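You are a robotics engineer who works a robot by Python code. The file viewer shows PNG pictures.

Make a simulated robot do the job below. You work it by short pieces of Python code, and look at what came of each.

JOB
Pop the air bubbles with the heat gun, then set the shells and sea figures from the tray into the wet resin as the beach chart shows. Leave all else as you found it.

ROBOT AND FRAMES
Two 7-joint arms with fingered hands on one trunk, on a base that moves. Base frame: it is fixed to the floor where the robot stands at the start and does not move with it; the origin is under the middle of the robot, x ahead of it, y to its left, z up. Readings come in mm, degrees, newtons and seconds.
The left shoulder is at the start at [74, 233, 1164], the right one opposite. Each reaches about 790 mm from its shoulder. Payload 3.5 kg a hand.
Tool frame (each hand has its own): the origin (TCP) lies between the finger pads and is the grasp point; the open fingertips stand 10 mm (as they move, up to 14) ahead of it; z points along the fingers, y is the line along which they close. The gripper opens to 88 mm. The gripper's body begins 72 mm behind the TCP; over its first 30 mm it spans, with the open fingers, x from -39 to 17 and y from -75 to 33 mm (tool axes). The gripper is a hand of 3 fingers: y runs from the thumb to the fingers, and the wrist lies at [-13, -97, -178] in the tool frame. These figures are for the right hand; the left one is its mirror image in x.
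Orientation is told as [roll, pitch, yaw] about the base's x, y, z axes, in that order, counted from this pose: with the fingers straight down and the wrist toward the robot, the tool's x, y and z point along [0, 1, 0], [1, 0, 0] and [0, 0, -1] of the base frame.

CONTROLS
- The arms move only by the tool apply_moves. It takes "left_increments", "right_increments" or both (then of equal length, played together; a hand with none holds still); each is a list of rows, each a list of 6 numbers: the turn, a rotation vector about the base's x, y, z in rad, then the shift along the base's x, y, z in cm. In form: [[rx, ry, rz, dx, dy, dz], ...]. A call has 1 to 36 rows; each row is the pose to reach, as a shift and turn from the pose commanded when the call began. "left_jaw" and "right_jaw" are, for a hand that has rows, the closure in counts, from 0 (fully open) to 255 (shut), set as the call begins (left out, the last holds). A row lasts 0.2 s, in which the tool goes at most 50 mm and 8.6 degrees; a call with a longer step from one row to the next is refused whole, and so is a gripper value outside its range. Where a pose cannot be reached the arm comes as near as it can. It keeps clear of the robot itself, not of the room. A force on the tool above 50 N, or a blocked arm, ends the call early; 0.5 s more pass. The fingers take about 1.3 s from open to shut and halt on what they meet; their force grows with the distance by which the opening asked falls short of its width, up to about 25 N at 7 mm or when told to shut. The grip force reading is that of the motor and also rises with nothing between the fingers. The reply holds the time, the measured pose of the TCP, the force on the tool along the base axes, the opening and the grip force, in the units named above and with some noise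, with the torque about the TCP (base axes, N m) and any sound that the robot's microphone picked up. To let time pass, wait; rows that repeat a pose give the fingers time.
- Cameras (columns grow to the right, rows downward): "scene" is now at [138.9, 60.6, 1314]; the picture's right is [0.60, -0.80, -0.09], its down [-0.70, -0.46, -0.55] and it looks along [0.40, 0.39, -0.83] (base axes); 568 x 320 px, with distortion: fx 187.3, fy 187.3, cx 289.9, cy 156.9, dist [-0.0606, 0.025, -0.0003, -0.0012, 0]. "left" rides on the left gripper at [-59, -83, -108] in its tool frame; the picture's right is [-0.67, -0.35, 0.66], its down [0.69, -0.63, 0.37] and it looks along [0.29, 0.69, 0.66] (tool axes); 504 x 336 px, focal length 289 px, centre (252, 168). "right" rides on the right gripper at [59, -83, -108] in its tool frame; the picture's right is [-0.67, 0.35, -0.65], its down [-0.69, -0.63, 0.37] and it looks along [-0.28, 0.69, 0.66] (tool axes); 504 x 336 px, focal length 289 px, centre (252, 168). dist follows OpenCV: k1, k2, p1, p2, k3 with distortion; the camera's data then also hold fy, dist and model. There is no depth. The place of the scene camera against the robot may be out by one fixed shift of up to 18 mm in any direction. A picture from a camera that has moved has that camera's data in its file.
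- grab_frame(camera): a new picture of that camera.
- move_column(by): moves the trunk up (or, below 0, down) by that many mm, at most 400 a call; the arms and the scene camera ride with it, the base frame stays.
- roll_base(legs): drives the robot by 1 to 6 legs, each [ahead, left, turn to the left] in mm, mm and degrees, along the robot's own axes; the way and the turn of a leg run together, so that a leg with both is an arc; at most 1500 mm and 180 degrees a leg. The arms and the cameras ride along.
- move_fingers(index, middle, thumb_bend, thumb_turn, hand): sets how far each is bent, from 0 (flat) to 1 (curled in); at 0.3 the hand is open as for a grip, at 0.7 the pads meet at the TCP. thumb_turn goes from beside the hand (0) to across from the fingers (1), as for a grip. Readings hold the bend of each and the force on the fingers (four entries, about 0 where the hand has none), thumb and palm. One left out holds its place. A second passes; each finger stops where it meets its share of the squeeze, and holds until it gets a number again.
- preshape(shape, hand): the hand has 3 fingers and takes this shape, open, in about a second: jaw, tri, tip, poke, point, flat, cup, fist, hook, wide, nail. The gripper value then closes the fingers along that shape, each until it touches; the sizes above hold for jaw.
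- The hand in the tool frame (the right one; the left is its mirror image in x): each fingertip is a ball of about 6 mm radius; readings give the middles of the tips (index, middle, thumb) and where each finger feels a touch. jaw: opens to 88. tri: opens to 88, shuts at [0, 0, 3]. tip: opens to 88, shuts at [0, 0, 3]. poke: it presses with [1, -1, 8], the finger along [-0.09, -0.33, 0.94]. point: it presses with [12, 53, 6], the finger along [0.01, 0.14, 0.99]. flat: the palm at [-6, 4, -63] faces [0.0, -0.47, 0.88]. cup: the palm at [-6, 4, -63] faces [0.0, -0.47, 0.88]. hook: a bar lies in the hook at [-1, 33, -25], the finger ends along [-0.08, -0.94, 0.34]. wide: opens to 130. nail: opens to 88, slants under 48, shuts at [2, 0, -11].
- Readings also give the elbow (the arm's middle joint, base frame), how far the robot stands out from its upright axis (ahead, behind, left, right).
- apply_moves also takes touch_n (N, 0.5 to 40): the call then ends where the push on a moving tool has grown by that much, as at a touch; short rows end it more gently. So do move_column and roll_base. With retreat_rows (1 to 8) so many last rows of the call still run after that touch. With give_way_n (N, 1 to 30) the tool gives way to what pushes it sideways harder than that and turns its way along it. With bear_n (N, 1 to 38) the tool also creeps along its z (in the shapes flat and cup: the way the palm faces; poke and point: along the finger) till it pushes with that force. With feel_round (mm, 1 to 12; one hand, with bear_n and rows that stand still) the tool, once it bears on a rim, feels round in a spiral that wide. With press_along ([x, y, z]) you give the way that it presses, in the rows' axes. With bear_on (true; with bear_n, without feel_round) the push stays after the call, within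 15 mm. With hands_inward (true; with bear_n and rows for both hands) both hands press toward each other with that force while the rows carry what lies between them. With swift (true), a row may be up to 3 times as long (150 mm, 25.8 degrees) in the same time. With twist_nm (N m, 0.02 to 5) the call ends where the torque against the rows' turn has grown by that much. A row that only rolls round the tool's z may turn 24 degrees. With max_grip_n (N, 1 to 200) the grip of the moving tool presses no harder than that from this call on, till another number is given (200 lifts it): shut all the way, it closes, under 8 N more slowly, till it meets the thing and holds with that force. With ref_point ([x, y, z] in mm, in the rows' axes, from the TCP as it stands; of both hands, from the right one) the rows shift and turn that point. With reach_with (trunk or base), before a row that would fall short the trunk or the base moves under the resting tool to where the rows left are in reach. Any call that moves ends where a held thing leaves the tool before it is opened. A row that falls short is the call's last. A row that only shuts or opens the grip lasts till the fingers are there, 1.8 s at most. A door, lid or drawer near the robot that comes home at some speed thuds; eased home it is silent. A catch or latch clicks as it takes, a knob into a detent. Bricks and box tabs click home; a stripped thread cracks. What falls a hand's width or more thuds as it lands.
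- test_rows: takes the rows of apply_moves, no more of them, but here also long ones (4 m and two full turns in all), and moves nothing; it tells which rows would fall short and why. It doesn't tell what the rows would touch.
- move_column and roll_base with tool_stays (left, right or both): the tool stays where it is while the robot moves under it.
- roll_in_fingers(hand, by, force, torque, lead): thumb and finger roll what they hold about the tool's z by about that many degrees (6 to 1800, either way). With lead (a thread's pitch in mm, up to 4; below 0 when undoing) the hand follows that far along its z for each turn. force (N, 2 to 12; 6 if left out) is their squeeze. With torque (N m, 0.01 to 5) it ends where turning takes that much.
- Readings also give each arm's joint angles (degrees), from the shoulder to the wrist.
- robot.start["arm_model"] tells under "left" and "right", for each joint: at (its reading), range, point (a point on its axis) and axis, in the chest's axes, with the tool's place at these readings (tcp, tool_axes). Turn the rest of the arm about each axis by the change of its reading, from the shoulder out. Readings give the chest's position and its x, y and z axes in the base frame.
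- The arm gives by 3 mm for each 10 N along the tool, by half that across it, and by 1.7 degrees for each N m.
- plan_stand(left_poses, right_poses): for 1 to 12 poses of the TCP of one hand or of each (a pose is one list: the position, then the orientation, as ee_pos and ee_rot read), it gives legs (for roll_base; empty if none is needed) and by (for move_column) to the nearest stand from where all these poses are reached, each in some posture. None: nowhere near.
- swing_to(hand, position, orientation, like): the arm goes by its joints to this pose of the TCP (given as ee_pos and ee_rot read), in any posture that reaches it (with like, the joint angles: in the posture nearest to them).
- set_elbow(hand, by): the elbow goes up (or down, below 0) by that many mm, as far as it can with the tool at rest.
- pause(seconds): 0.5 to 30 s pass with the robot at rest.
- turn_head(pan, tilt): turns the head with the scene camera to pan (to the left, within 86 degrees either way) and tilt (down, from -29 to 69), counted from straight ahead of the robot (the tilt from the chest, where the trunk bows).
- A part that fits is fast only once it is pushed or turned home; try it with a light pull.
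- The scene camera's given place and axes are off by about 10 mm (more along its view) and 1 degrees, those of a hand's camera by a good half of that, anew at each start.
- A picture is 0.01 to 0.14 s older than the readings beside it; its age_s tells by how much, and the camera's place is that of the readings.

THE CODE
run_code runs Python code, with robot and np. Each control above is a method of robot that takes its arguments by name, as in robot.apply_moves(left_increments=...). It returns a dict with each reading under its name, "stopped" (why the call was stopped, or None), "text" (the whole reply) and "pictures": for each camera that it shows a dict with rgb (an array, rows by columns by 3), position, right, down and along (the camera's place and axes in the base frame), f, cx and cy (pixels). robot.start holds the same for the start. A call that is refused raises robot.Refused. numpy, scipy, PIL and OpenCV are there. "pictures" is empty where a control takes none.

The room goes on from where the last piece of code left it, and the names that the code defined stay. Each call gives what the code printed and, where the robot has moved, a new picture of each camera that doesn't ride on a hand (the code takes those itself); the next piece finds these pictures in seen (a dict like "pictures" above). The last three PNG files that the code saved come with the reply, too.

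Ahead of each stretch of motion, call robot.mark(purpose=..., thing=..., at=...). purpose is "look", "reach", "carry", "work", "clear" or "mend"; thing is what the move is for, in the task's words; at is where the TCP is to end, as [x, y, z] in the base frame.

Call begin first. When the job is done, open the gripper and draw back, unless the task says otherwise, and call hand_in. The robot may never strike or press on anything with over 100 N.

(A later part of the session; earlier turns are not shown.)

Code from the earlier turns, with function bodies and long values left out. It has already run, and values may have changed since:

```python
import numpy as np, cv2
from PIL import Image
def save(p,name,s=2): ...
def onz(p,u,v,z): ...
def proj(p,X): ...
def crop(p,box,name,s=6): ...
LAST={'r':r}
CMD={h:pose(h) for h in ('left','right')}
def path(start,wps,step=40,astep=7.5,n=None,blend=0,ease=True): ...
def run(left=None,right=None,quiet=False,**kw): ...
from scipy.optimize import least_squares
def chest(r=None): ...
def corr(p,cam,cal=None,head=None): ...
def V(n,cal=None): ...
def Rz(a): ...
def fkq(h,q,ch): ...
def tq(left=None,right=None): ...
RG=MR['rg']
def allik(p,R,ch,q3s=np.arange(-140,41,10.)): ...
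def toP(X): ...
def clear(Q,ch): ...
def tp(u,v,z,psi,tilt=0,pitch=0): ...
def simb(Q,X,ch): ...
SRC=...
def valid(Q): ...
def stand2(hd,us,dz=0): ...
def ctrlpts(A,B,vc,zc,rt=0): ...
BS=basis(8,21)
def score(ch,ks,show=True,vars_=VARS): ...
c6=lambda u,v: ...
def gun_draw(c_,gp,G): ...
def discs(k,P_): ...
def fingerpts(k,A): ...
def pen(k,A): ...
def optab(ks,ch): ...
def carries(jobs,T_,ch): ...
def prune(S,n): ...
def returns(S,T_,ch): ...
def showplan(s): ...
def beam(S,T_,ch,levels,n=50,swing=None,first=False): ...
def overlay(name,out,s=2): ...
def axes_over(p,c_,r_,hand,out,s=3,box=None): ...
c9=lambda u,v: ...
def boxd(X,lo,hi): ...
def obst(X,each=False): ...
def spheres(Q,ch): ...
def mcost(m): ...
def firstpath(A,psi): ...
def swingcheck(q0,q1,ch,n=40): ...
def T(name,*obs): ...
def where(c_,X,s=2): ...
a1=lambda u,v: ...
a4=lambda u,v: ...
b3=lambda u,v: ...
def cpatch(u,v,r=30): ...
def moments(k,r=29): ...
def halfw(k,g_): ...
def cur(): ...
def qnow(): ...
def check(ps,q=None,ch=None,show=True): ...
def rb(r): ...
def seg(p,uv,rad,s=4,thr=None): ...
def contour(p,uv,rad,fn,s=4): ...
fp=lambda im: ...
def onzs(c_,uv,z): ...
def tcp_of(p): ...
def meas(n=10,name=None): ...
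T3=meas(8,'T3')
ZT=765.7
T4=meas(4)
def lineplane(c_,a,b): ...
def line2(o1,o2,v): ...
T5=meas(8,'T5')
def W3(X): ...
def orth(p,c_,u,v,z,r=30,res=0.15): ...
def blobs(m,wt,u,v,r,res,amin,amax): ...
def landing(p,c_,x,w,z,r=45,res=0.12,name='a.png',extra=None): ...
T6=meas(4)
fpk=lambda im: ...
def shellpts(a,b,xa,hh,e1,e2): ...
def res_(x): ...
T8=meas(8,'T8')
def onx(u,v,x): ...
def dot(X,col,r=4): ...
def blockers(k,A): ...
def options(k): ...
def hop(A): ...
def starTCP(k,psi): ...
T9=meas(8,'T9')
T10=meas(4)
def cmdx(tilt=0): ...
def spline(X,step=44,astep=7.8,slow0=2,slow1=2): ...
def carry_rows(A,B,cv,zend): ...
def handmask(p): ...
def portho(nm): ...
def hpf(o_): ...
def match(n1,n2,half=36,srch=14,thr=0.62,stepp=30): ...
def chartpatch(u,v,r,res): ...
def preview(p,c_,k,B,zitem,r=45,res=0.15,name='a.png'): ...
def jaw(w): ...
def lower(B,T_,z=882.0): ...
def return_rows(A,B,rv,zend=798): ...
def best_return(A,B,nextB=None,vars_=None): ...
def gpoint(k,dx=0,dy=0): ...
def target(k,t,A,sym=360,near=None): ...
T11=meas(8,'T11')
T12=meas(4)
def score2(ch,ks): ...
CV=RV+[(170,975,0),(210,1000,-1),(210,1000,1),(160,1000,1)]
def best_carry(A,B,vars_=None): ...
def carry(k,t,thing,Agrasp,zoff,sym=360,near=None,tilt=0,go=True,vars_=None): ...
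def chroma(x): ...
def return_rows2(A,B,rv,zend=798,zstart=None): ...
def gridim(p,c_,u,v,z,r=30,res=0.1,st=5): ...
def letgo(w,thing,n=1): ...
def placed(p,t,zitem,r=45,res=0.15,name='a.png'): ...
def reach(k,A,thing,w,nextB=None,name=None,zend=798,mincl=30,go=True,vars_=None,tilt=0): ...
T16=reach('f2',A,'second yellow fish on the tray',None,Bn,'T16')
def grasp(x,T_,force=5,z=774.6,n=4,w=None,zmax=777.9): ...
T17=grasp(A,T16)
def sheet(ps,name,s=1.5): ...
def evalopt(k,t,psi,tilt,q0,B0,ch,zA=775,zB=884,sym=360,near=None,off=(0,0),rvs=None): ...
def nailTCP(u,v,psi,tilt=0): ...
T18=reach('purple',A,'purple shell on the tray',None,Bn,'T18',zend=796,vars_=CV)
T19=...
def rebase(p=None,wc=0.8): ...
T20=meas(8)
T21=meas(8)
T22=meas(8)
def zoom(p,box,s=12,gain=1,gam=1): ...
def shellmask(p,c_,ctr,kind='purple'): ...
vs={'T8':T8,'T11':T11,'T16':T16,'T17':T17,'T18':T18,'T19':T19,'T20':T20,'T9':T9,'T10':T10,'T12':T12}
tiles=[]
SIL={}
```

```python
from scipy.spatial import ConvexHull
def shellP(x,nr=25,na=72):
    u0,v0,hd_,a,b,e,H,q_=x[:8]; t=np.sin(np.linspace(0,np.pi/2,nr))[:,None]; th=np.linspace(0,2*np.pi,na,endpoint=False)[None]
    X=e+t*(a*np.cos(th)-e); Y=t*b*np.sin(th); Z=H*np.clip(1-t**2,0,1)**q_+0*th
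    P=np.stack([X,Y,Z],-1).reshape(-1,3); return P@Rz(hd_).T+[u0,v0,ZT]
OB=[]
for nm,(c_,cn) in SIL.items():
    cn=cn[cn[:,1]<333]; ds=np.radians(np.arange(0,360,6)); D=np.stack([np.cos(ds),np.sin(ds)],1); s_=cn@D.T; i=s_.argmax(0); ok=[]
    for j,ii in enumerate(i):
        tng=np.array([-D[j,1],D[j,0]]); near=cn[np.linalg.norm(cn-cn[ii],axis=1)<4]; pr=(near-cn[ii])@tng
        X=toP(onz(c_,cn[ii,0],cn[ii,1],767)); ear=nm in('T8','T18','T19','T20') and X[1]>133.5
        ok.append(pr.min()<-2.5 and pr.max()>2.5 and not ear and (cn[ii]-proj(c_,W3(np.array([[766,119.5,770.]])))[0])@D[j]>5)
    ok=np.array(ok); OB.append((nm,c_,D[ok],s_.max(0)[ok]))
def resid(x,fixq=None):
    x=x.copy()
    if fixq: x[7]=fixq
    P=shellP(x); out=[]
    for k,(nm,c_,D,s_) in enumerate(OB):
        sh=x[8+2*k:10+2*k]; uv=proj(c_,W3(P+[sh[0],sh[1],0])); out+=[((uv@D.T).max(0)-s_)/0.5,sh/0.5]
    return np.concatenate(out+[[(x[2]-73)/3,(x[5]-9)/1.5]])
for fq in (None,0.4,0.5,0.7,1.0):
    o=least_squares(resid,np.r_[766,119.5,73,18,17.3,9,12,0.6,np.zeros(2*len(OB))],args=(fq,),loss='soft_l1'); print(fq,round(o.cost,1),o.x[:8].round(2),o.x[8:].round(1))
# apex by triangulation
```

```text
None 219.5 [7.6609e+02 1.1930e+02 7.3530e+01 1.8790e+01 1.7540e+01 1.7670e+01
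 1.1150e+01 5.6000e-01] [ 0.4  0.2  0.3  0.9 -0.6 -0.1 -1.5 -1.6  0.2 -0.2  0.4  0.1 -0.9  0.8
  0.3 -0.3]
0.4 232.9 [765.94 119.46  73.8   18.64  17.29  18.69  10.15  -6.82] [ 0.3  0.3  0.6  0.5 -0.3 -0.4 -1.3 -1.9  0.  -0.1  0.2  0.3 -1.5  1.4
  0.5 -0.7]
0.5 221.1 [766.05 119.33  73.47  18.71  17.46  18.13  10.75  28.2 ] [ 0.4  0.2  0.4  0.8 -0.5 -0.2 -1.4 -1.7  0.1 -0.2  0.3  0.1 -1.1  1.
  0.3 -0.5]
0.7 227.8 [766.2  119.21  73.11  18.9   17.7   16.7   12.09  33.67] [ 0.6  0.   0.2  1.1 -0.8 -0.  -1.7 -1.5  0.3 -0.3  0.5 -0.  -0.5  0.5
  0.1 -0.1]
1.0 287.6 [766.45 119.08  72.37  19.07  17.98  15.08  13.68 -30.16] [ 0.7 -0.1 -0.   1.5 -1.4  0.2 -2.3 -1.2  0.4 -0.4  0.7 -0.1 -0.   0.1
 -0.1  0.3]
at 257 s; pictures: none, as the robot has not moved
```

```python
ch=chest(); print(RG[6],RG[5],qnow())
for psi,tilt in ((-107,0),(-102,0),(-98,0),(-107,-4),(-102,-4),(-107,-7)):
    A=np.array([766,121,774.5,psi,tilt]); Q=allik(*tp(*A),ch,np.arange(-130,-9,6.)); Q=Q[valid(Q)] if len(Q) else Q
    Bn=target('purple','purple',A,360,psi+131); Bn[2]=883
    print(psi,tilt)
    for q in Q:
        if q[5]>0 or q[6]<100: continue
        cs=[mcost(simb(q[None],BS@ctrlpts(A[None],Bn[None],*cv),ch)[1])[0] for cv in CV]
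        print('   ',q.round(),'cl',clear(q,ch).round(),'carry',round(min(cs)),'elbow z',round(fkq('right',q,ch)[2][2]) if np.ndim(fkq('right',q,ch)[2])==1 else '')
```

```text
[-172.  172.] [-164.  164.] [  74.8   64.8  -95.4   78.   101.2 -102.2  164.7]
-107 0
-102 0
    [  35.   41.  -16.   79.   68. -144.  166.] cl [30.] carry 10000 elbow z 
    [  34.   37.  -10.   79.   61. -146.  162.] cl [29.] carry 10000 elbow z 
-98 0
    [  94.   60. -130.   82.  102.  -77.  168.] cl [25.] carry 30 elbow z 
    [  39.   53.  -34.   82.   78. -133.  168.] cl [25.] carry 10000 elbow z 
    [  37.   50.  -28.   82.   74. -136.  166.] cl [25.] carry 10000 elbow z 
    [  35.   46.  -22.   82.   70. -139.  164.] cl [25.] carry 10000 elbow z 
    [  34.   42.  -16.   82.   65. -141.  161.] cl [25.] carry 10000 elbow z 
    [  33.   37.  -10.   81.   59. -142.  156.] cl [25.] carry 10000 elbow z 
-107 -4
    [  94.   56. -130.   74.  116.  -82.  165.] cl [49.] carry 23 elbow z 
    [  91.   58. -124.   74.  114.  -86.  167.] cl [49.] carry 25 elbow z 
-102 -4
    [  94.   58. -130.   76.  112.  -80.  164.] cl [41.] carry 22 elbow z 
    [  91.   59. -124.   76.  109.  -84.  165.] cl [41.] carry 24 elbow z 
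    [  88.   61. -118.   77.  107.  -88.  166.] cl [41.] carry 25 elbow z 
    [  84.   62. -112.   77.  106.  -92.  167.] cl [41.] carry 26 elbow z 
    [  81.   63. -106.   77.  104.  -96.  168.] cl [41.] carry 28 elbow z 
    [  37.   40.  -16.   76.   71. -148.  166.] cl [36.] carry 10000 elbow z 
    [  36.   36.  -10.   76.   64. -149.  162.] cl [33.] carry 10000 elbow z 
-107 -7
    [  93.   55. -130.   70.  120.  -84.  161.] cl [57.] carry 19 elbow z 
    [  90.   57. -124.   70.  118.  -88.  163.] cl [57.] carry 21 elbow z 
    [  87.   58. -118.   70.  115.  -92.  165.] cl [57.] carry 23 elbow z 
    [  84.   59. -112.   71.  113.  -96.  166.] cl [57.] carry 24 elbow z 
    [  81.   60. -106.   71.  111.  -99.  167.] cl [57.] carry 27 elbow z
at 257 s; pictures: none, as the robot has not moved
```

```python
SRC['purple']=(765.1,118.8,73.5)
g_=np.array(SRC['purple'][:2])-3.7*np.array([0.139,0.99]); A=np.r_[nailTCP(*g_,-98,-7),761,-98,-7]; print(A)
robot.mark(purpose='mend',thing='purple shell',at=tp(*A)[0].round().tolist())
rebase(T22); c0=cmdx(-7); zs=[774.5,774.5,774,771,768,765,762.5,760.5,758.8]
ps=[tp(*(np.r_[c0[:2]+(A[:2]-c0[:2])*min(1,(i+1)/4),z,-98,-7])) for i,z in enumerate(zs)]
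r=run(right=ps,right_jaw=jaw(43),touch_n=2.0,quiet=True); rb(r)
if r['stopped'] and cur()[2]<763.5:
    r=run(right=[CMD['right']]*3,bear_n=6,press_along=[0,0,-1],quiet=True); rb(r)
T23=meas(8); print(toP(T23['tcp'][0]).round(1)); crop(T23,(170,130,340,320),'c.png',5)
Image.fromarray(gridim(T23,corr(T23,'right'),766,120,767,r=35,res=0.1)).save('a.png')
```

```text
[764.25760181 112.80246006 761.         -98.          -7.        ]
resync right
t 259.6 stopped in row 9 (right hand): the force on the tool changed by as much as was asked; the commanded pose now lies on the row's line, as far along as the tool got at [764.7 112.6 763.4 -98. ] rot [-7.0, -0.1, -87.3] F [-0.2, 0.3, -0.5] w 41.4 g 0.1 ff [0.5, 0.0, 0.1, 0.1, 0.0, 0.0] 
  tips [-0.3, 27.1, -9.8] [0.2, -27.3, -10.2] q [  74.   64.  -96.   78.  100. -101.  165.]
  >> right_touch: [[3.6, 24.6, -4.0], -, -]
t 260.5 None at [765.3 112.1 762.  -98. ] rot [-6.9, 0.0, -87.3] F [-1.3, 1.3, 5.6] w 42.4 g 0.0 ff [3.3, 0.0, 0.0, 0.1, 2.0, 0.0] 
  tips [0.4, 27.0, -11.1] [0.2, -27.3, -10.2] q [  74.   64.  -96.   78.  100. -101.  165.]
  >> right_touch: [[3.3, 24.5, -5.6], -, [4.8, -25.2, -4.9]]
[765.1 113.2 761. ]
at 261 s; pictures: scene, c.png, a.png
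```

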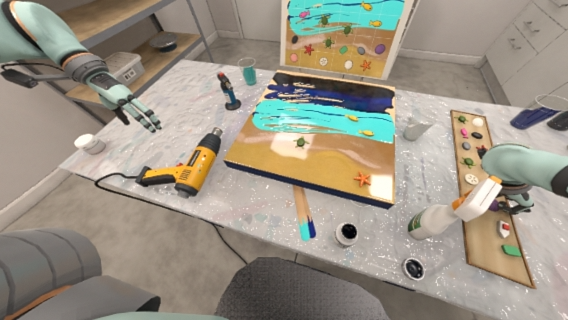

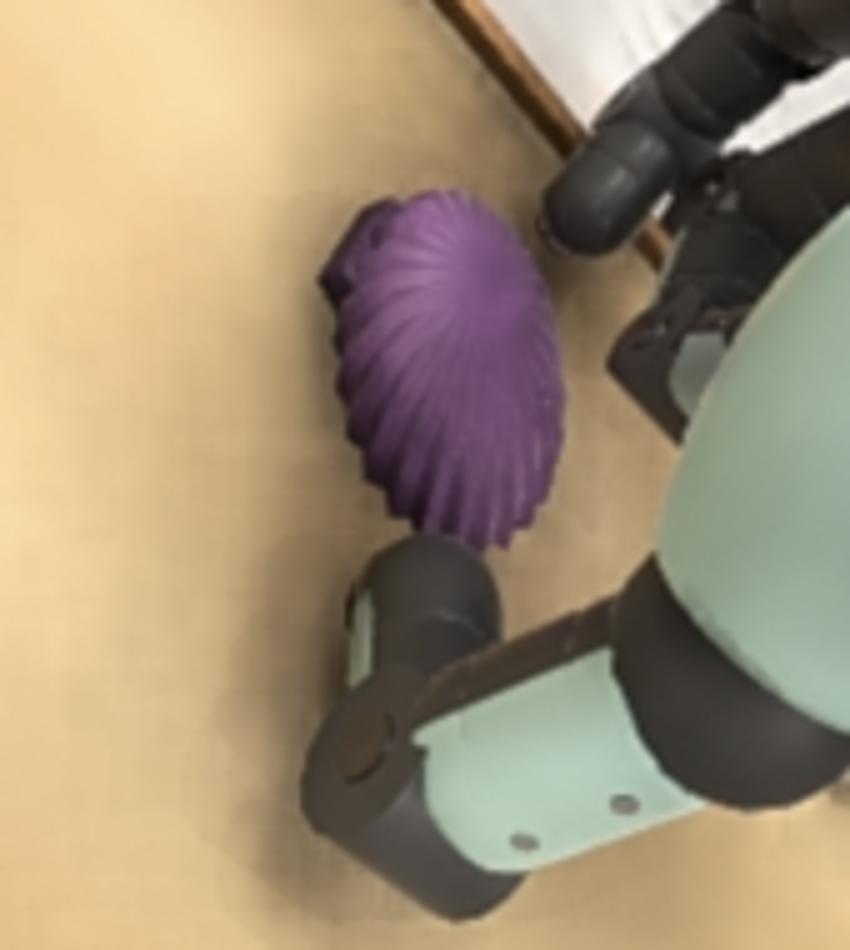

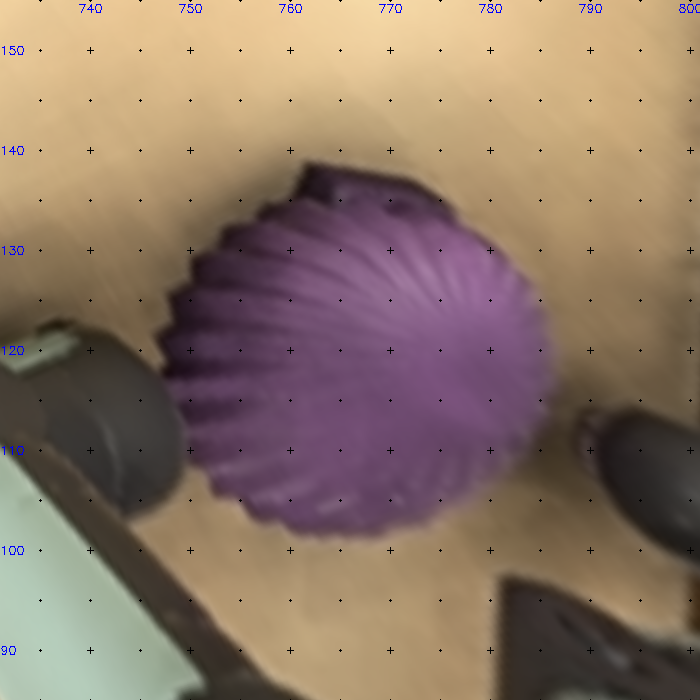

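```python
def tipsover(p,u,v,z,r=30,res=0.1):
    c_=corr(p,'right'); im=gridim(p,c_,u,v,z,r,res); P_,R_=tcp_of(p); C=toP(c_['position']); out=[]
    for t_,col in ((p['r']['right_fingertips'][0],(255,0,0)),(p['r']['right_fingertips'][2],(0,0,255))):
        X=toP(P_+R_@t_); out.append((X-[0,0,ZT]).round(1))
        cv2.circle(im,(int((X[0]-u+r)/res),int((v+r-X[1])/res)),int(6/res),col,1)
        Y=C+(X-C)*(z-C[2])/(X[2]-C[2]); cv2.drawMarker(im,(int((Y[0]-u+r)/res),int((v+r-Y[1])/res)),(255,255,0),1,14,2)
    print(out); return im
Image.fromarray(np.vstack([np.hstack([tipsover(T5,768,120,766),tipsover(T6,768,120,766)]),np.hstack([tipsover(T20,768,120,766),tipsover(T21,768,120,766)])])).save('a.png')
Image.fromarray(np.hstack([tipsover(T3,773,120,766,r=45,res=.15),tipsover(T4,773,120,766,r=45,res=.15)])).save('b.png')
```

```text
[array([795. , 117.6,  24.8]), array([743. , 122.9,  25. ])]
[array([783.9, 118.1,   6.7]), array([750.3, 120. ,   7.7])]
[array([792. , 115.8,   5.6]), array([740. , 123.1,   6.5])]
[array([786.4, 118.4,   6.9]), array([742.2, 123.9,   5.7])]
[array([797.4, 150.6,   6. ]), array([753.7,  94.3,   5.6])]
[array([783.4, 134.6,   7.6]), array([759.1, 104.9,   7.9])]
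at 261 s; pictures: a.png, b.png
```

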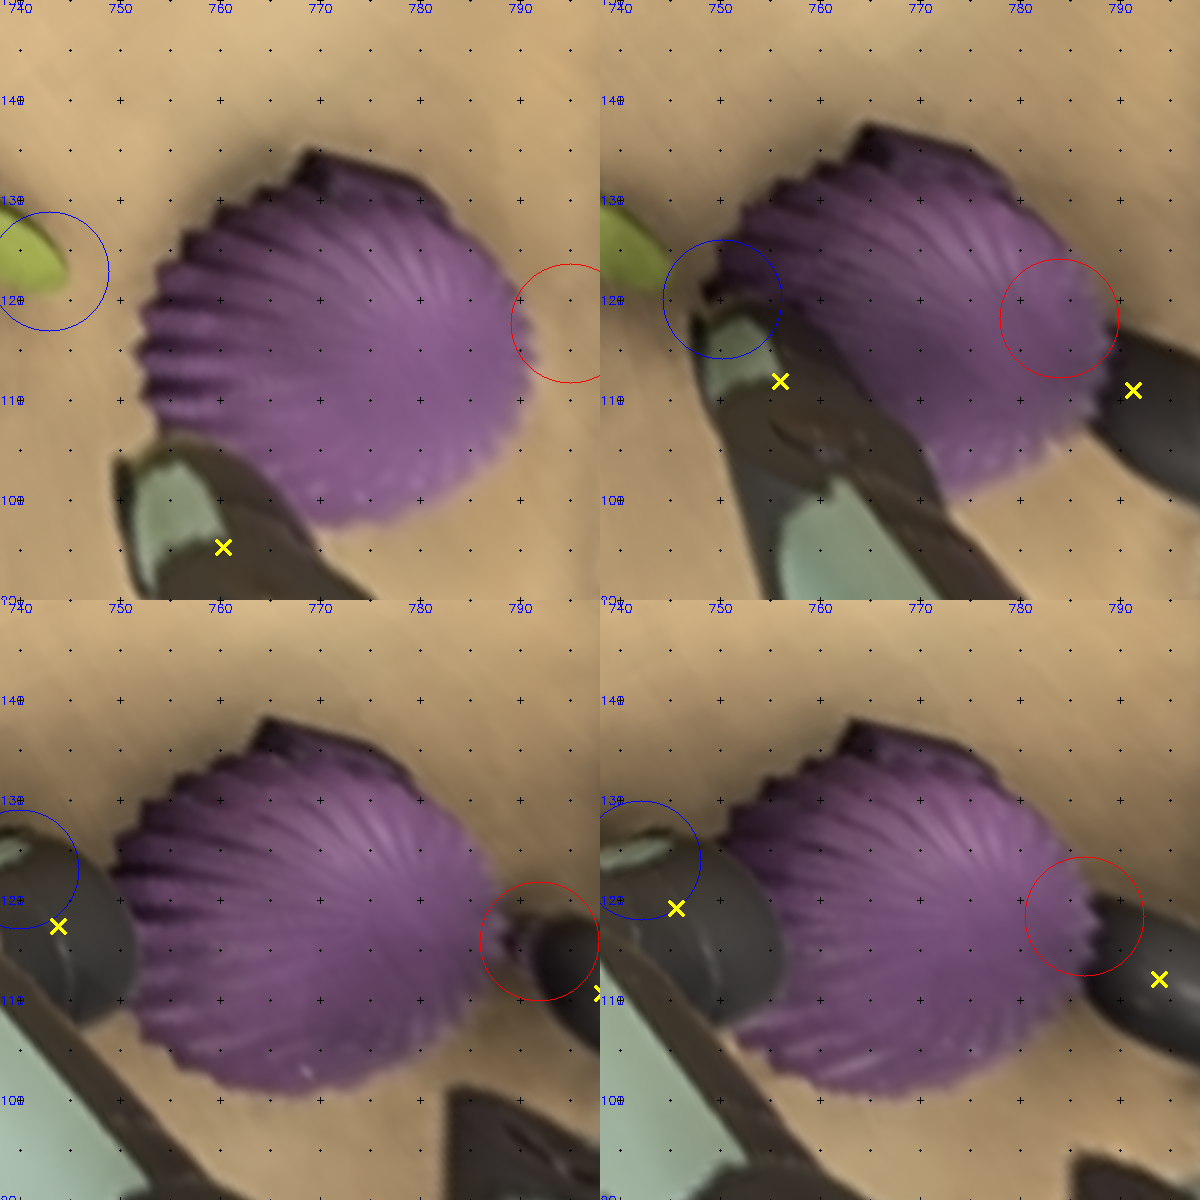

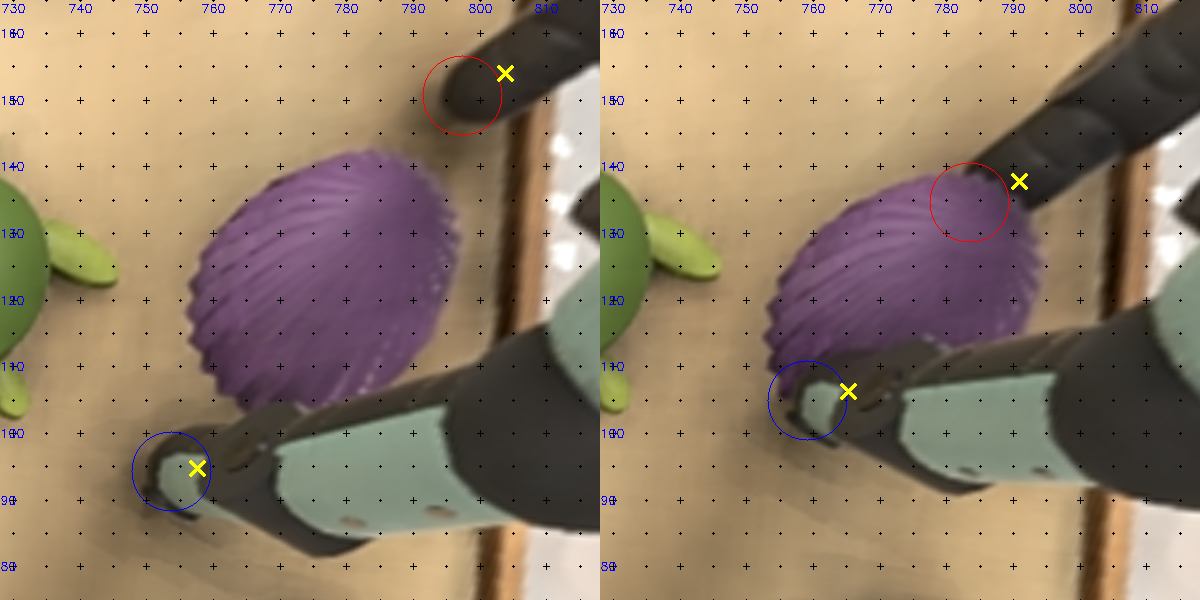

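```python
r=run(right=[CMD['right']]*5,right_jaw=255,max_grip_n=8,bear_n=6,press_along=[0,0,-1],quiet=True); rb(r); print([l for l in r['text'].split('\n') if l.startswith(('right_mean','right_bend'))])
T24=meas(8); print(toP(T24['tcp'][0]).round(1)); crop(T24,(170,130,340,320),'c.png',5)
Image.fromarray(np.hstack([tipsover(T23,766,120,766),tipsover(T24,766,120,766)])).save('a.png')
```

```text
t 262.0 None at [767.2 114.9 762.2 -98. ] rot [-6.9, -0.2, -87.3] F [1.0, 0.1, 6.4] w 27.6 g 7.8 ff [7.9, 0.0, 0.1, 0.0, 5.3, 0.0] 
  tips [1.2, 16.0, -10.4] [0.8, -25.7, -11.3] q [  74.   64.  -96.   78.  100. -101.  165.]
  >> right_touch: [[4.9, 11.8, -4.1], -, [4.4, -23.2, -4.7]]
['right_mean force: [0.01, -2.28, 6.48]', 'right_bend: [0.71, 0.93, 0.4, 1.0]']
[765.4 112.9 761.2]
[array([792.1, 111.2,   6.3]), array([738.3, 118.5,   5.4])]
[array([781.5, 113.1,   5.8]), array([740.2, 118.7,   6.6])]
at 262 s; pictures: scene, c.png, a.png
```

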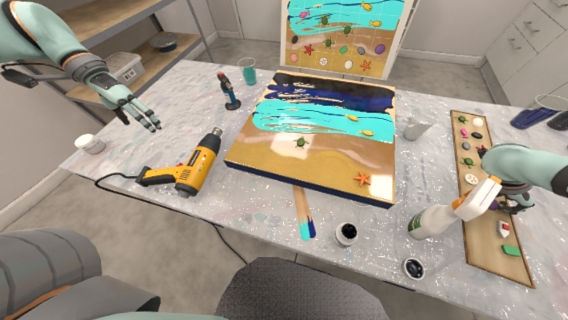

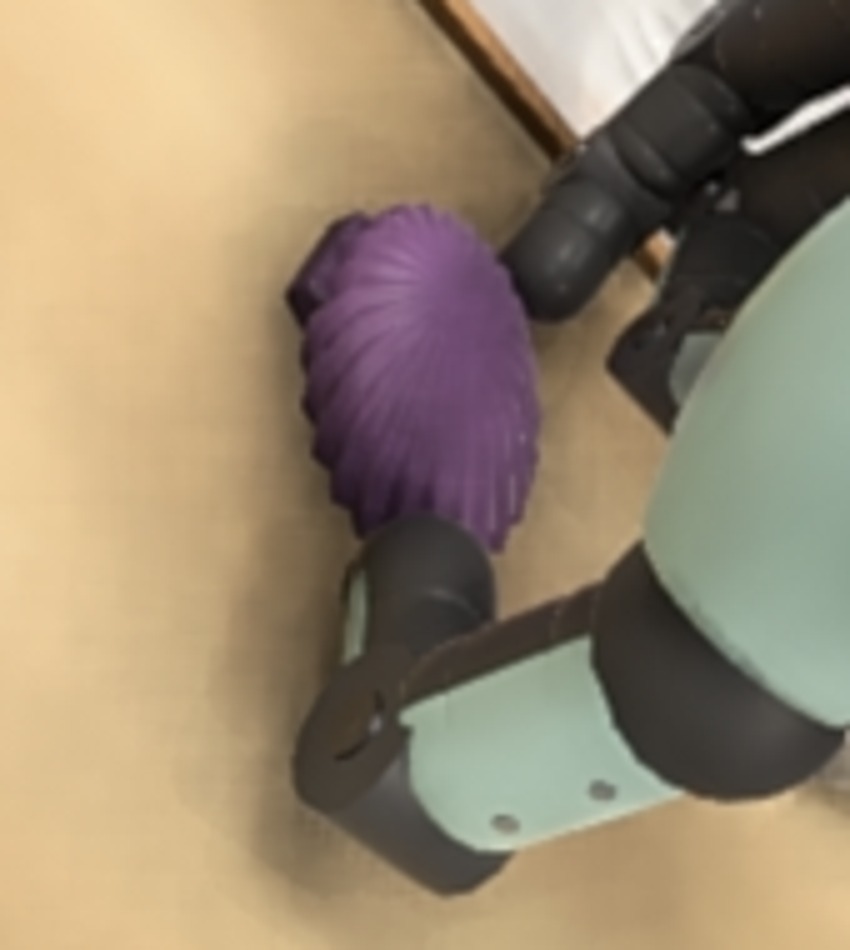

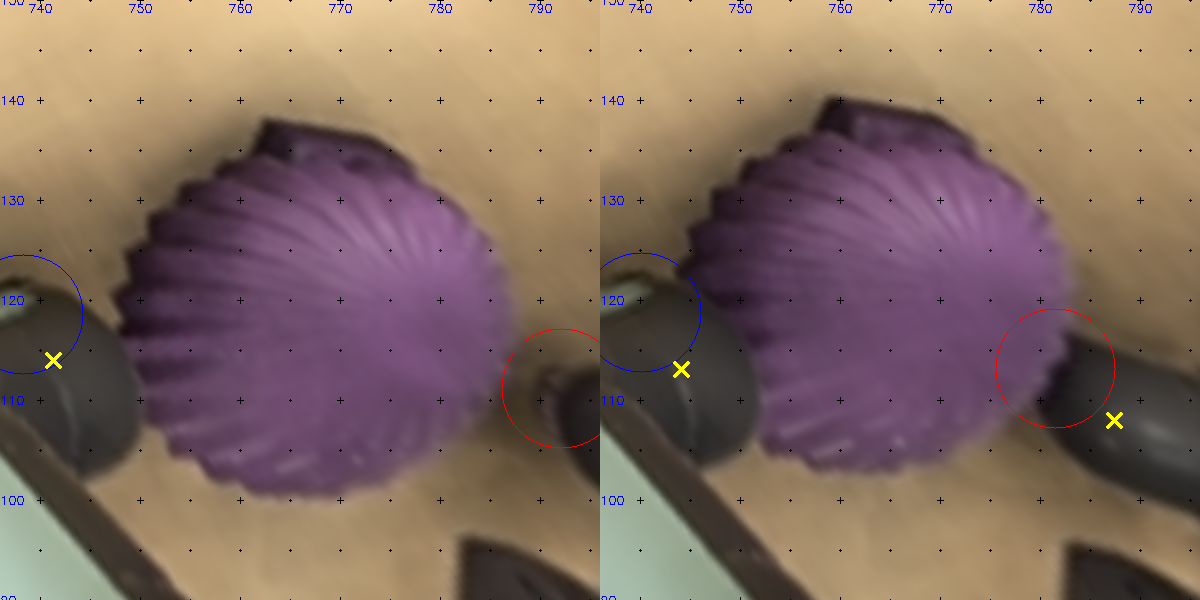

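```python
r=run(right=[CMD['right']]*3,right_jaw=255,max_grip_n=15,bear_n=7,press_along=[0,0,-1],quiet=True); rb(r); print([l for l in r['text'].split('\n') if l.startswith(('right_mean','right_bend'))])
T25=meas(8); print(toP(T25['tcp'][0]).round(1)); crop(T25,(170,130,340,320),'c.png',5)
Image.fromarray(np.hstack([tipsover(T24,766,120,766),tipsover(T25,766,120,766)])).save('a.png')
```

```text
t 262.9 None at [763.8 114.3 762.2 -98. ] rot [-7.0, -0.1, -87.3] F [0.2, 2.8, 6.8] w 26.5 g 14.9 ff [18.5, 0.0, 0.1, 0.1, 18.6, 0.1] 
  tips [0.4, 18.1, -10.4] [0.6, -24.1, -10.3] q [  74.   64.  -96.   78.  100. -101.  165.]
  >> right_touch: [[4.3, 14.7, -4.1], -, [3.8, -19.7, -4.7]]
['right_mean force: [0.39, 1.64, 7.17]', 'right_bend: [0.7, 0.99, 0.45, 1.0]']
[763.5 113.8 760.7]
[array([781.5, 113.1,   5.8]), array([740.2, 118.7,   6.6])]
[array([781.7, 112.9,   5.2]), array([739.9, 119. ,   5.1])]
at 263 s; pictures: scene, c.png, a.png
```

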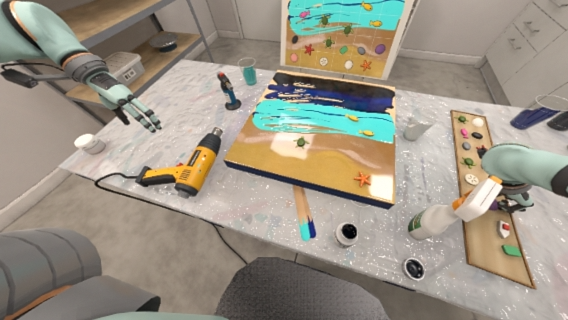

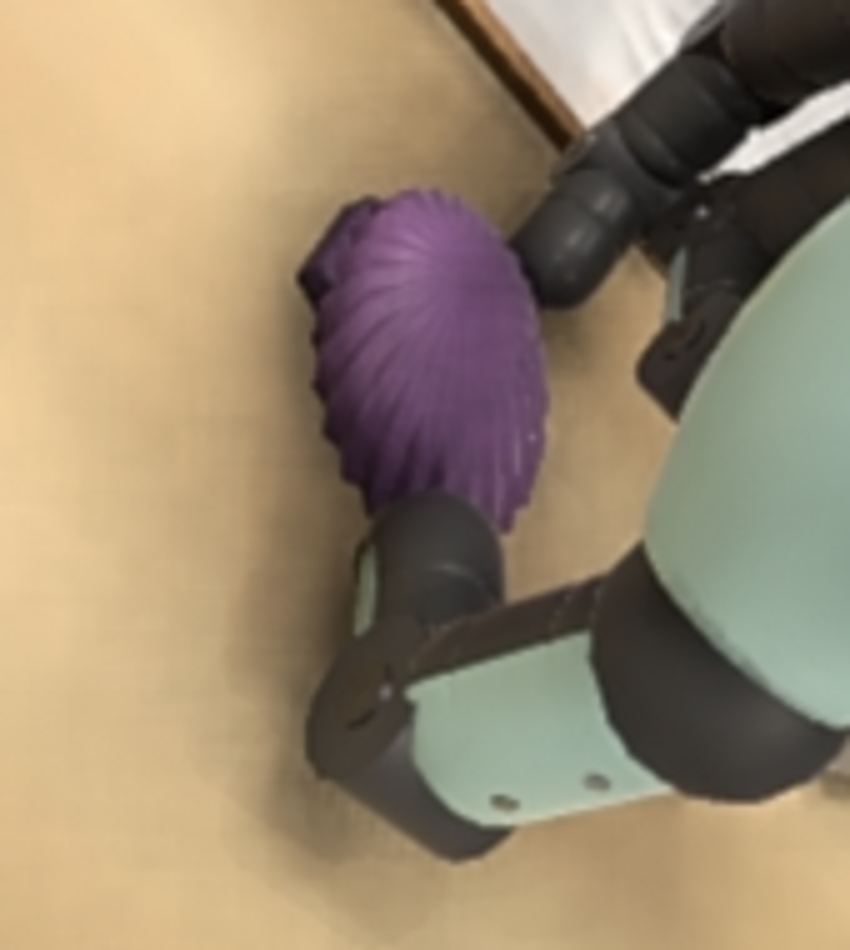

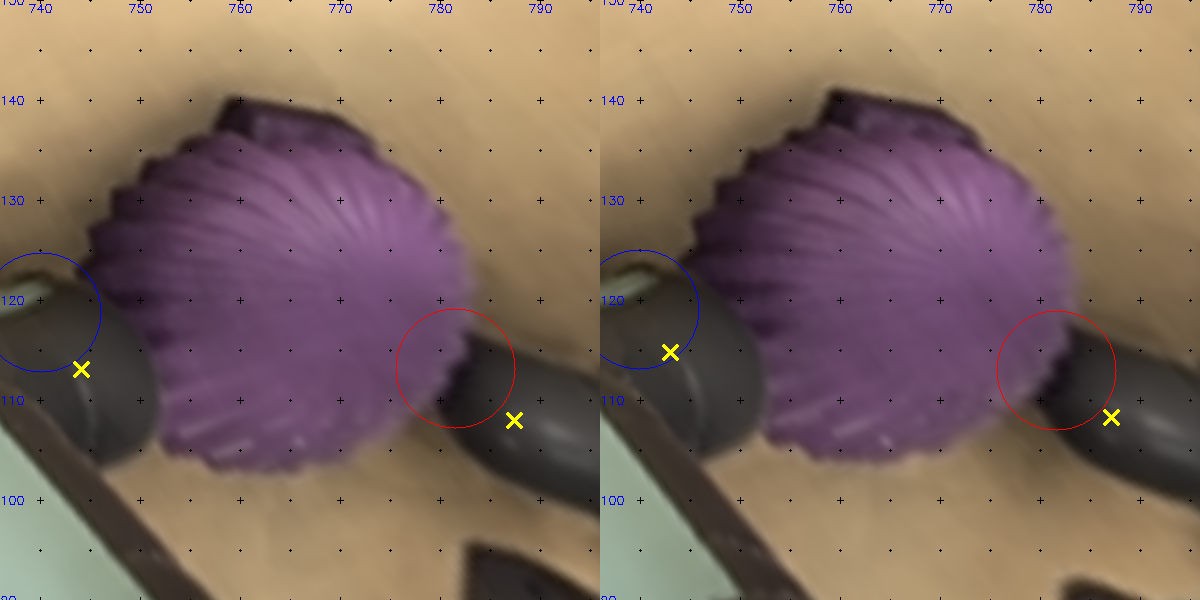

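```python
robot.mark(purpose='carry',thing='purple shell',at=tp(417,112,870,33,-7)[0].round().tolist())
rebase(T25); c0=cmdx(-7)
r=run(right=[tp(*(c0+[0,0,dz,0,0])) for dz in (0.5,2,5,10,16)],max_grip_n=9,quiet=True); rb(r)
T26=meas(8); print(toP(T26['tcp'][0]).round(1)); crop(T26,(170,130,340,320),'c.png',5); save(T26,'b.png',2)
```

```text
t 264.3 None at [763.9 112.9 774.8 -98. ] rot [-7.2, -0.1, -87.3] F [0.1, 0.1, 0.2] w 25.7 g 8.9 ff [10.4, 0.0, 0.0, 0.0, 10.2, 0.1] 
  tips [0.4, 18.1, -10.4] [0.4, -23.3, -10.1] q [  75.   66.  -96.   80.  101. -103.  166.]
  >> right_touch: [[3.4, 15.4, -3.8], -, [3.9, -20.3, -4.0]]
[764.9 114.  773.9]
at 264 s; pictures: scene, c.png, b.png
```

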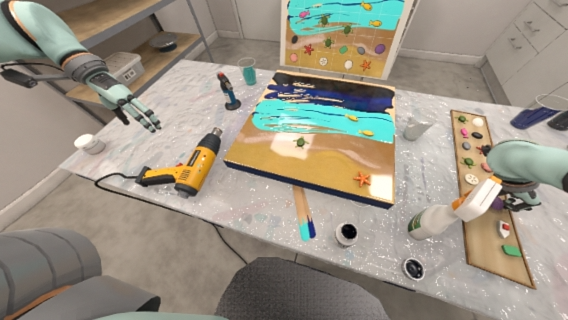

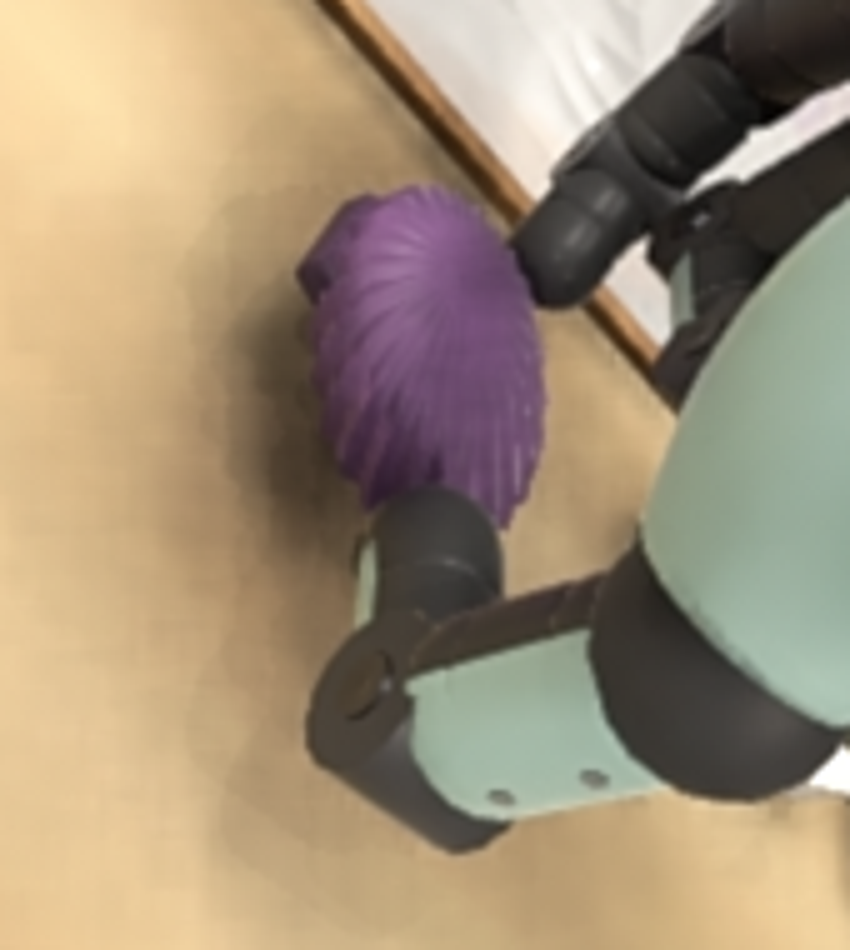

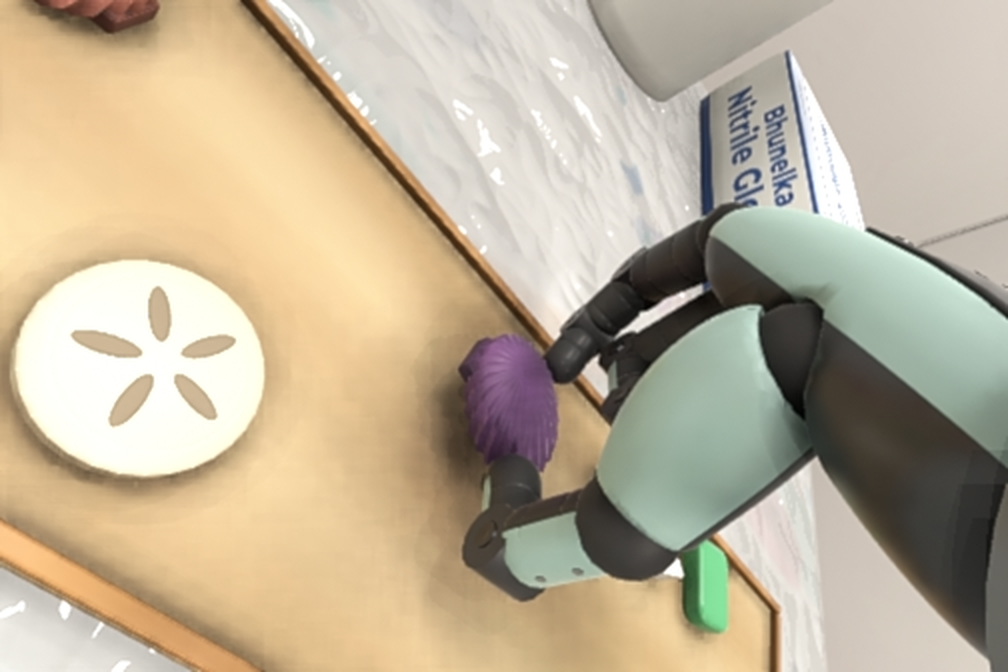

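```python
SRC['purple']=(761.2,121.8,76)
B,P16=carry('purple','purple','purple shell',[763.5,113.8,761,-98,-7],-1.9,360,30,-7)
if P16 is not None:
    save(P16,'b.png',2); print(toP(P16['tcp'][0]).round(1)); preview(P16,corr(P16,'right'),'purple',B,9.5+4.7+2)
```

```text
(210, 1000, -1) c 33 cl 41 mar 7
n 22 err 0.0 cl {'bottle': 36, 'panel': 69} mar 6 q7 dq 8 end [ 80.  59. -78. 119.  66. -73.  78.]
every row is in reach [421.2 119.  869.3  30.   -7. ]
resync right
t 265.5 stopped in row 5 (right hand): the held thing left the tool; the commanded pose is now the measured one at [762.  125.  854.4 -87.8] rot [-7.0, -0.1, -77.1] F [0.3, -0.3, -0.6] w 7.0 g 0.0 ff [0.1, 0.0, 0.1, 0.0, 0.0, 0.0] 
  tips [2.8, 5.5, -10.4] [2.2, -13.5, -11.2] q [  82.   74.  -93.   90.  102. -109.  160.]
  >> stopped in row 5 (right hand): the held thing left the tool; the commanded pose is now the measured one
[761.4 124.2 853.4]
at 266 s; pictures: scene, b.png, a.png
```

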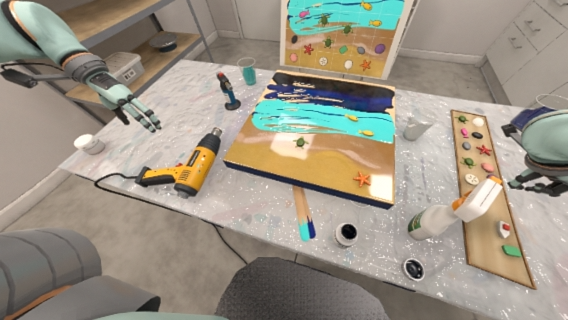

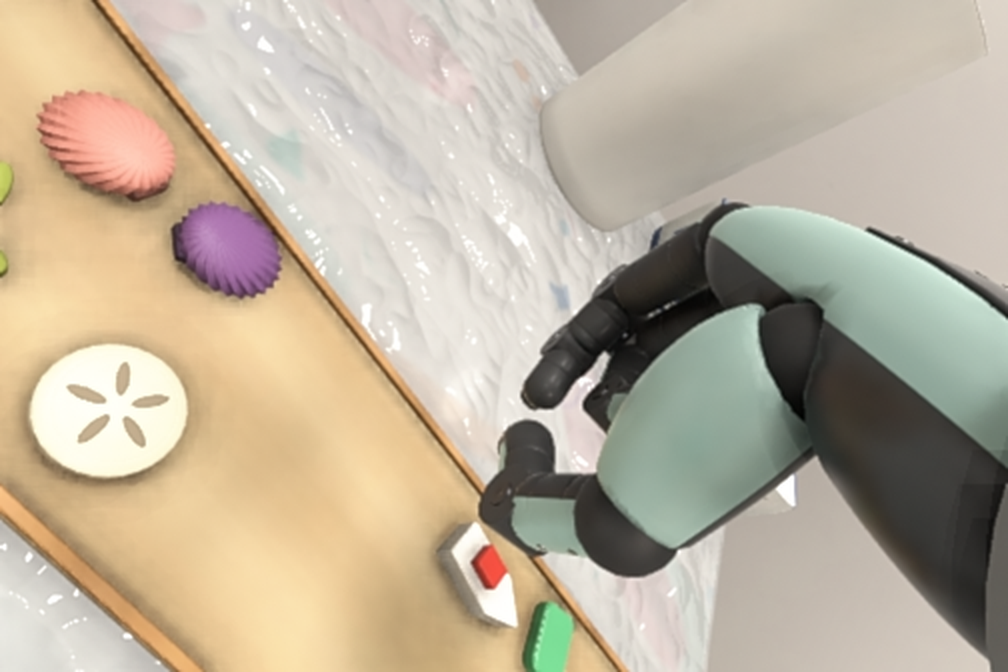

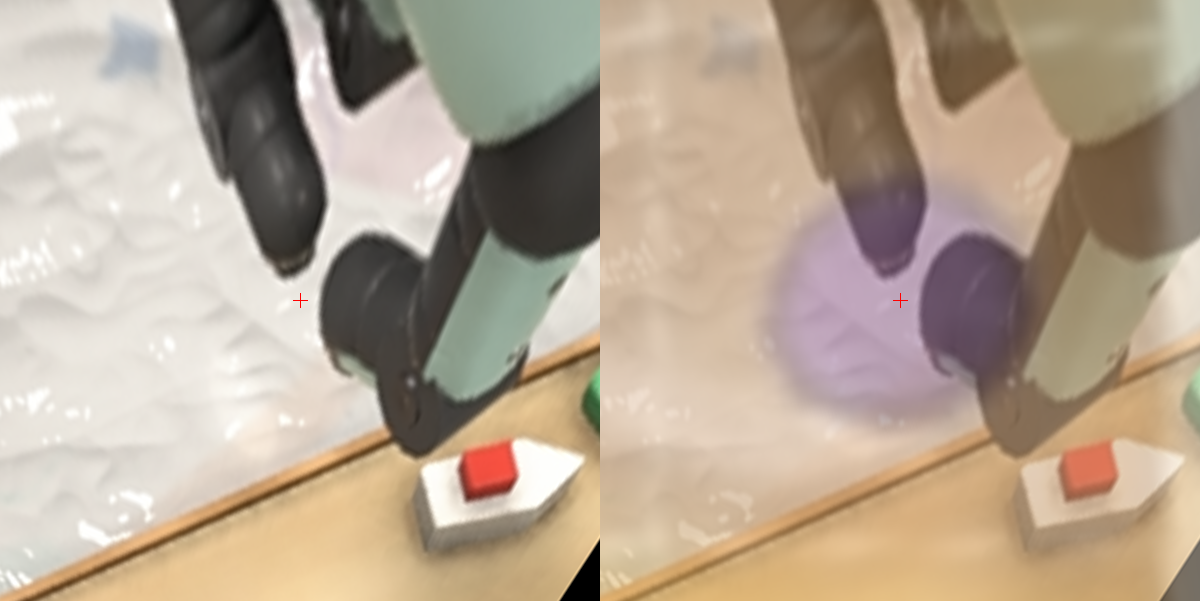

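```python
T27=meas(12,'T27'); print(toP(V('T27')['position']).round())
Image.fromarray(np.hstack([gridim(T27,V('T27'),785,225,766.5,r=55,res=0.15),gridim(T9,corr(T9,'right'),785,225,766.5,r=55,res=0.15)])).save('a.png')
Image.fromarray(zoom(T27,(10,35,160,160),8)).save('b.png')
print([l for l in LAST['r']['text'].split('\n') if 'heard' in l or 'sound' in l])
```

```text
[665. 195. 955.]
[]
at 266 s; pictures: a.png, b.png
```

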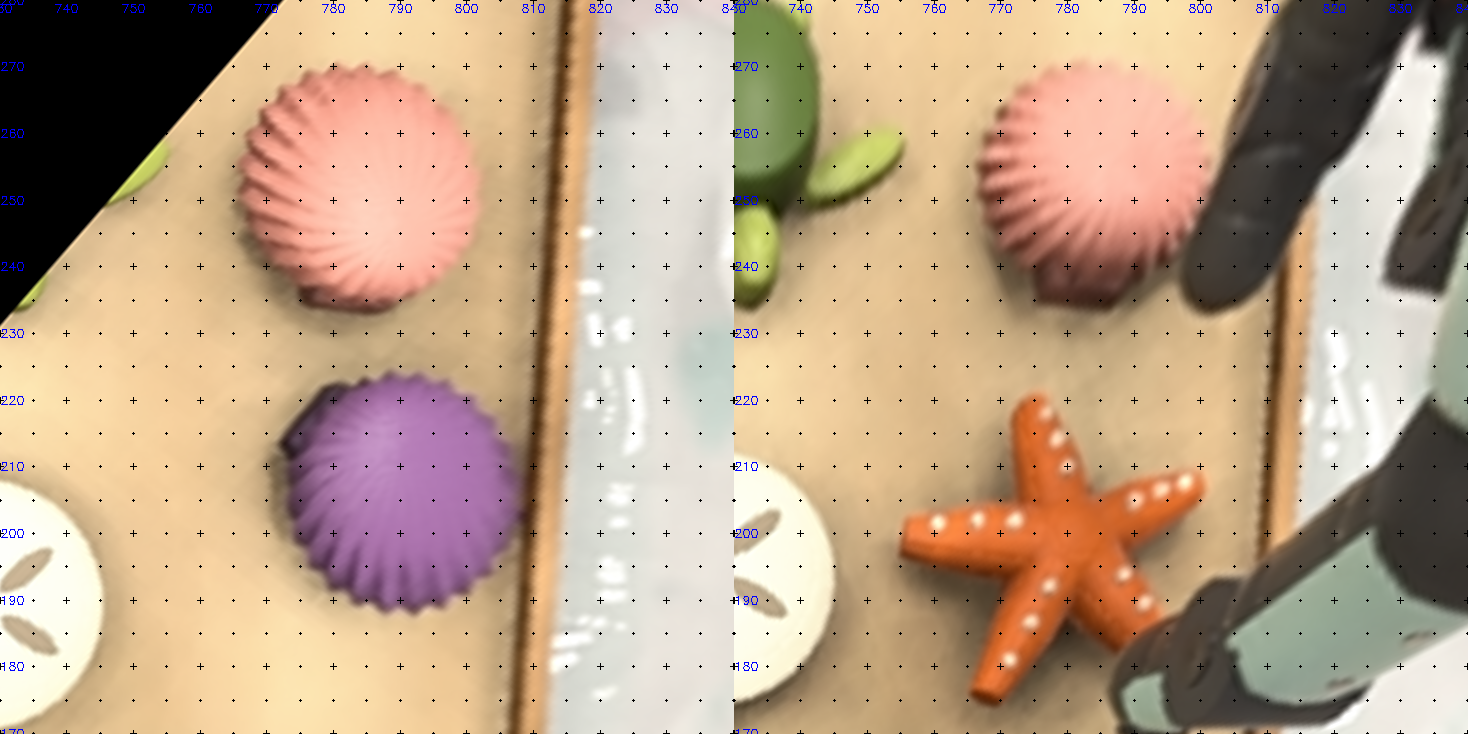

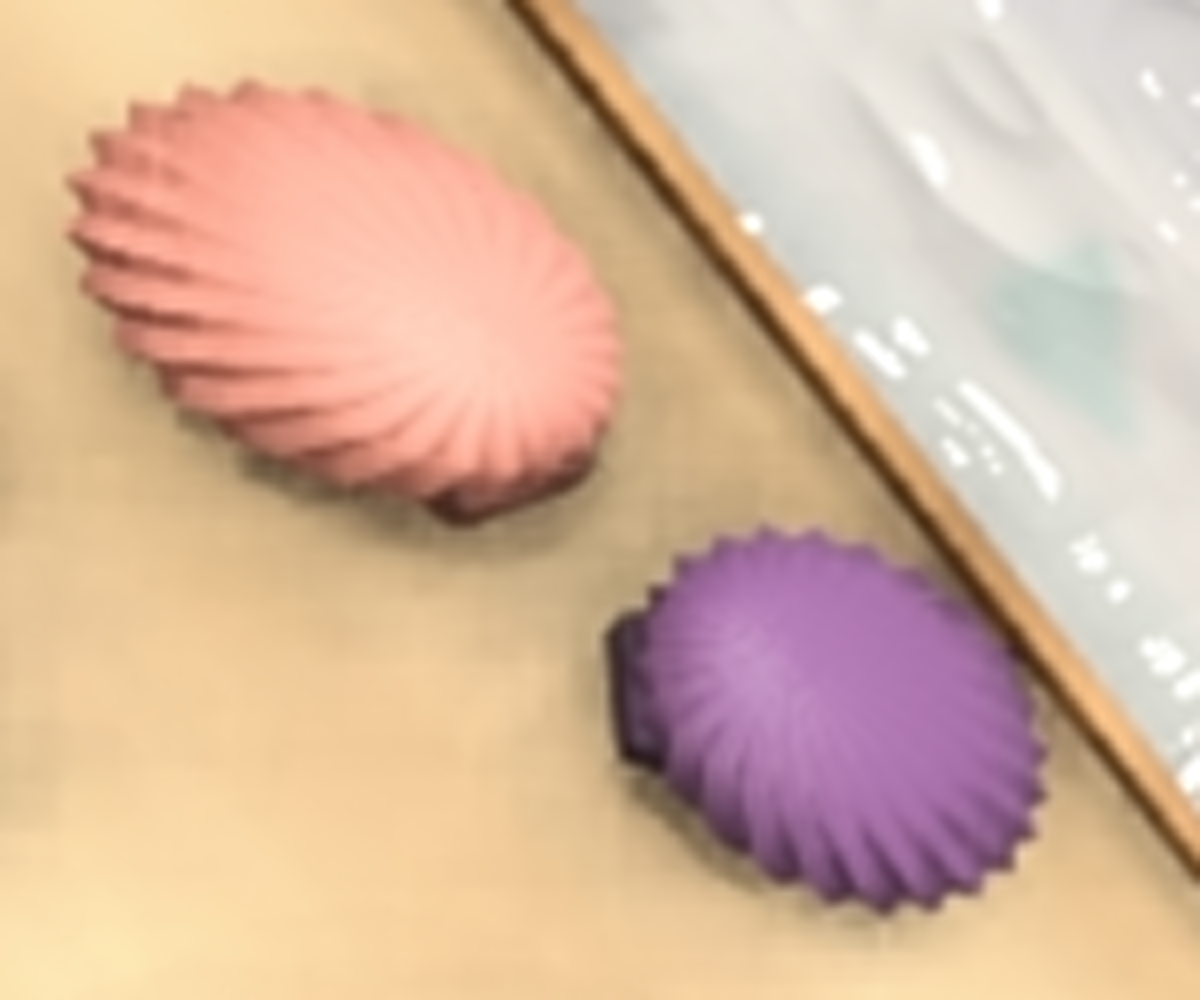

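```python
SRC['purple']=(789.8,206.2,138)
ch=chest(); A=np.r_[nailTCP(*SRC['purple'][:2],-27,0),783,-27,0]; c0=cmdx(-7); print(c0,A)
X=np.array([c0+(A-c0)*np.array([1-(1-t)**2,1-(1-t)**2,t**2,min(1,t*1.15),min(1,t*1.15)]) for t in np.linspace(0,1,100)])
ps,Y=spline(X); print(Y.round()); Q=check(ps); print(tq(right=ps))
A2=np.r_[nailTCP(796.3,190,-4.5,0),761,-4.5,0]; ps2=path(ps[-1],[tp(*A[:2],761,-27,0),tp(*A2)]); Q2=check(ps2,Q[-1])
Bn=np.array([416,112,869,39,0.])
print([round(mcost(simb(Q2[-1][None],BS@ctrlpts(A2[None],Bn[None],*cv),ch)[1])[0]) for cv in CV])
```

```text
[761.95727034 125.00343266 854.4        -87.8         -7.        ] [790.69100652 205.7460095  783.         -27.           0.        ]
[[763. 129. 854. -86.  -7.]
 [767. 139. 854. -82.  -6.]
 [772. 153. 852. -74.  -5.]
 [777. 166. 848. -67.  -5.]
 [780. 177. 843. -60.  -4.]
 [784. 186. 836. -52.  -3.]
 [786. 194. 827. -45.  -2.]
 [788. 199. 818. -38.  -1.]
 [790. 203. 806. -30.  -0.]
 [791. 205. 793. -27.   0.]
 [791. 206. 783. -27.   0.]]
n 11 err 0.0 cl {'bottle': 51} mar 14 q7 dq 10 end [ 66.  74. -86.  76.  64. -43.  85.]
every row is in reach
n 5 err 0.1 cl {} mar 52 q3 dq 15 end [ 66.  75. -95.  72.  82. -18.  39.]
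[21, 23, 22, 21, 21, 22, 22]
at 266 s; pictures: scene
```

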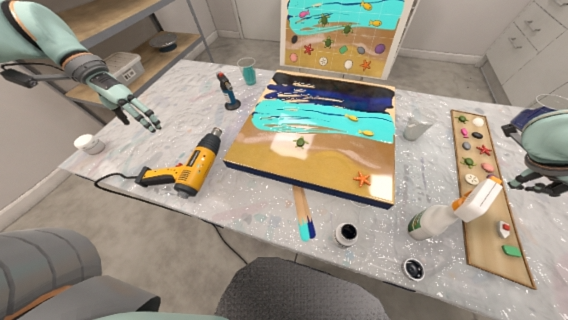

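```python
robot.mark(purpose='mend',thing='purple shell',at=tp(*A)[0].round().tolist())
r=run(right=ps,right_jaw=jaw(43),quiet=True); rb(r)
T28=meas(10,'T28'); print(toP(T28['tcp'][0]).round(1)); save(T28,'b.png',2)
Image.fromarray(tipsover(T28,790,210,766,r=45,res=0.1)).save('a.png')
```

```text
t 268.3 None at [789.3 204.7 783.5 -27.1] rot [0.3, 0.1, -16.4] F [1.0, 0.4, -0.3] w 41.2 g 0.0 ff [0.0, 0.0, 0.0, 0.0, 0.0, 0.0] 
  tips [1.0, 27.6, -10.0] [-0.4, -28.1, -11.2] q [ 66.  74. -87.  77.  63. -42.  85.]
[789.4 205.5 783.5]
[array([801.2, 230.5,  27.8]), array([776.9, 180.3,  28.9])]
at 268 s; pictures: scene, b.png, a.png
```

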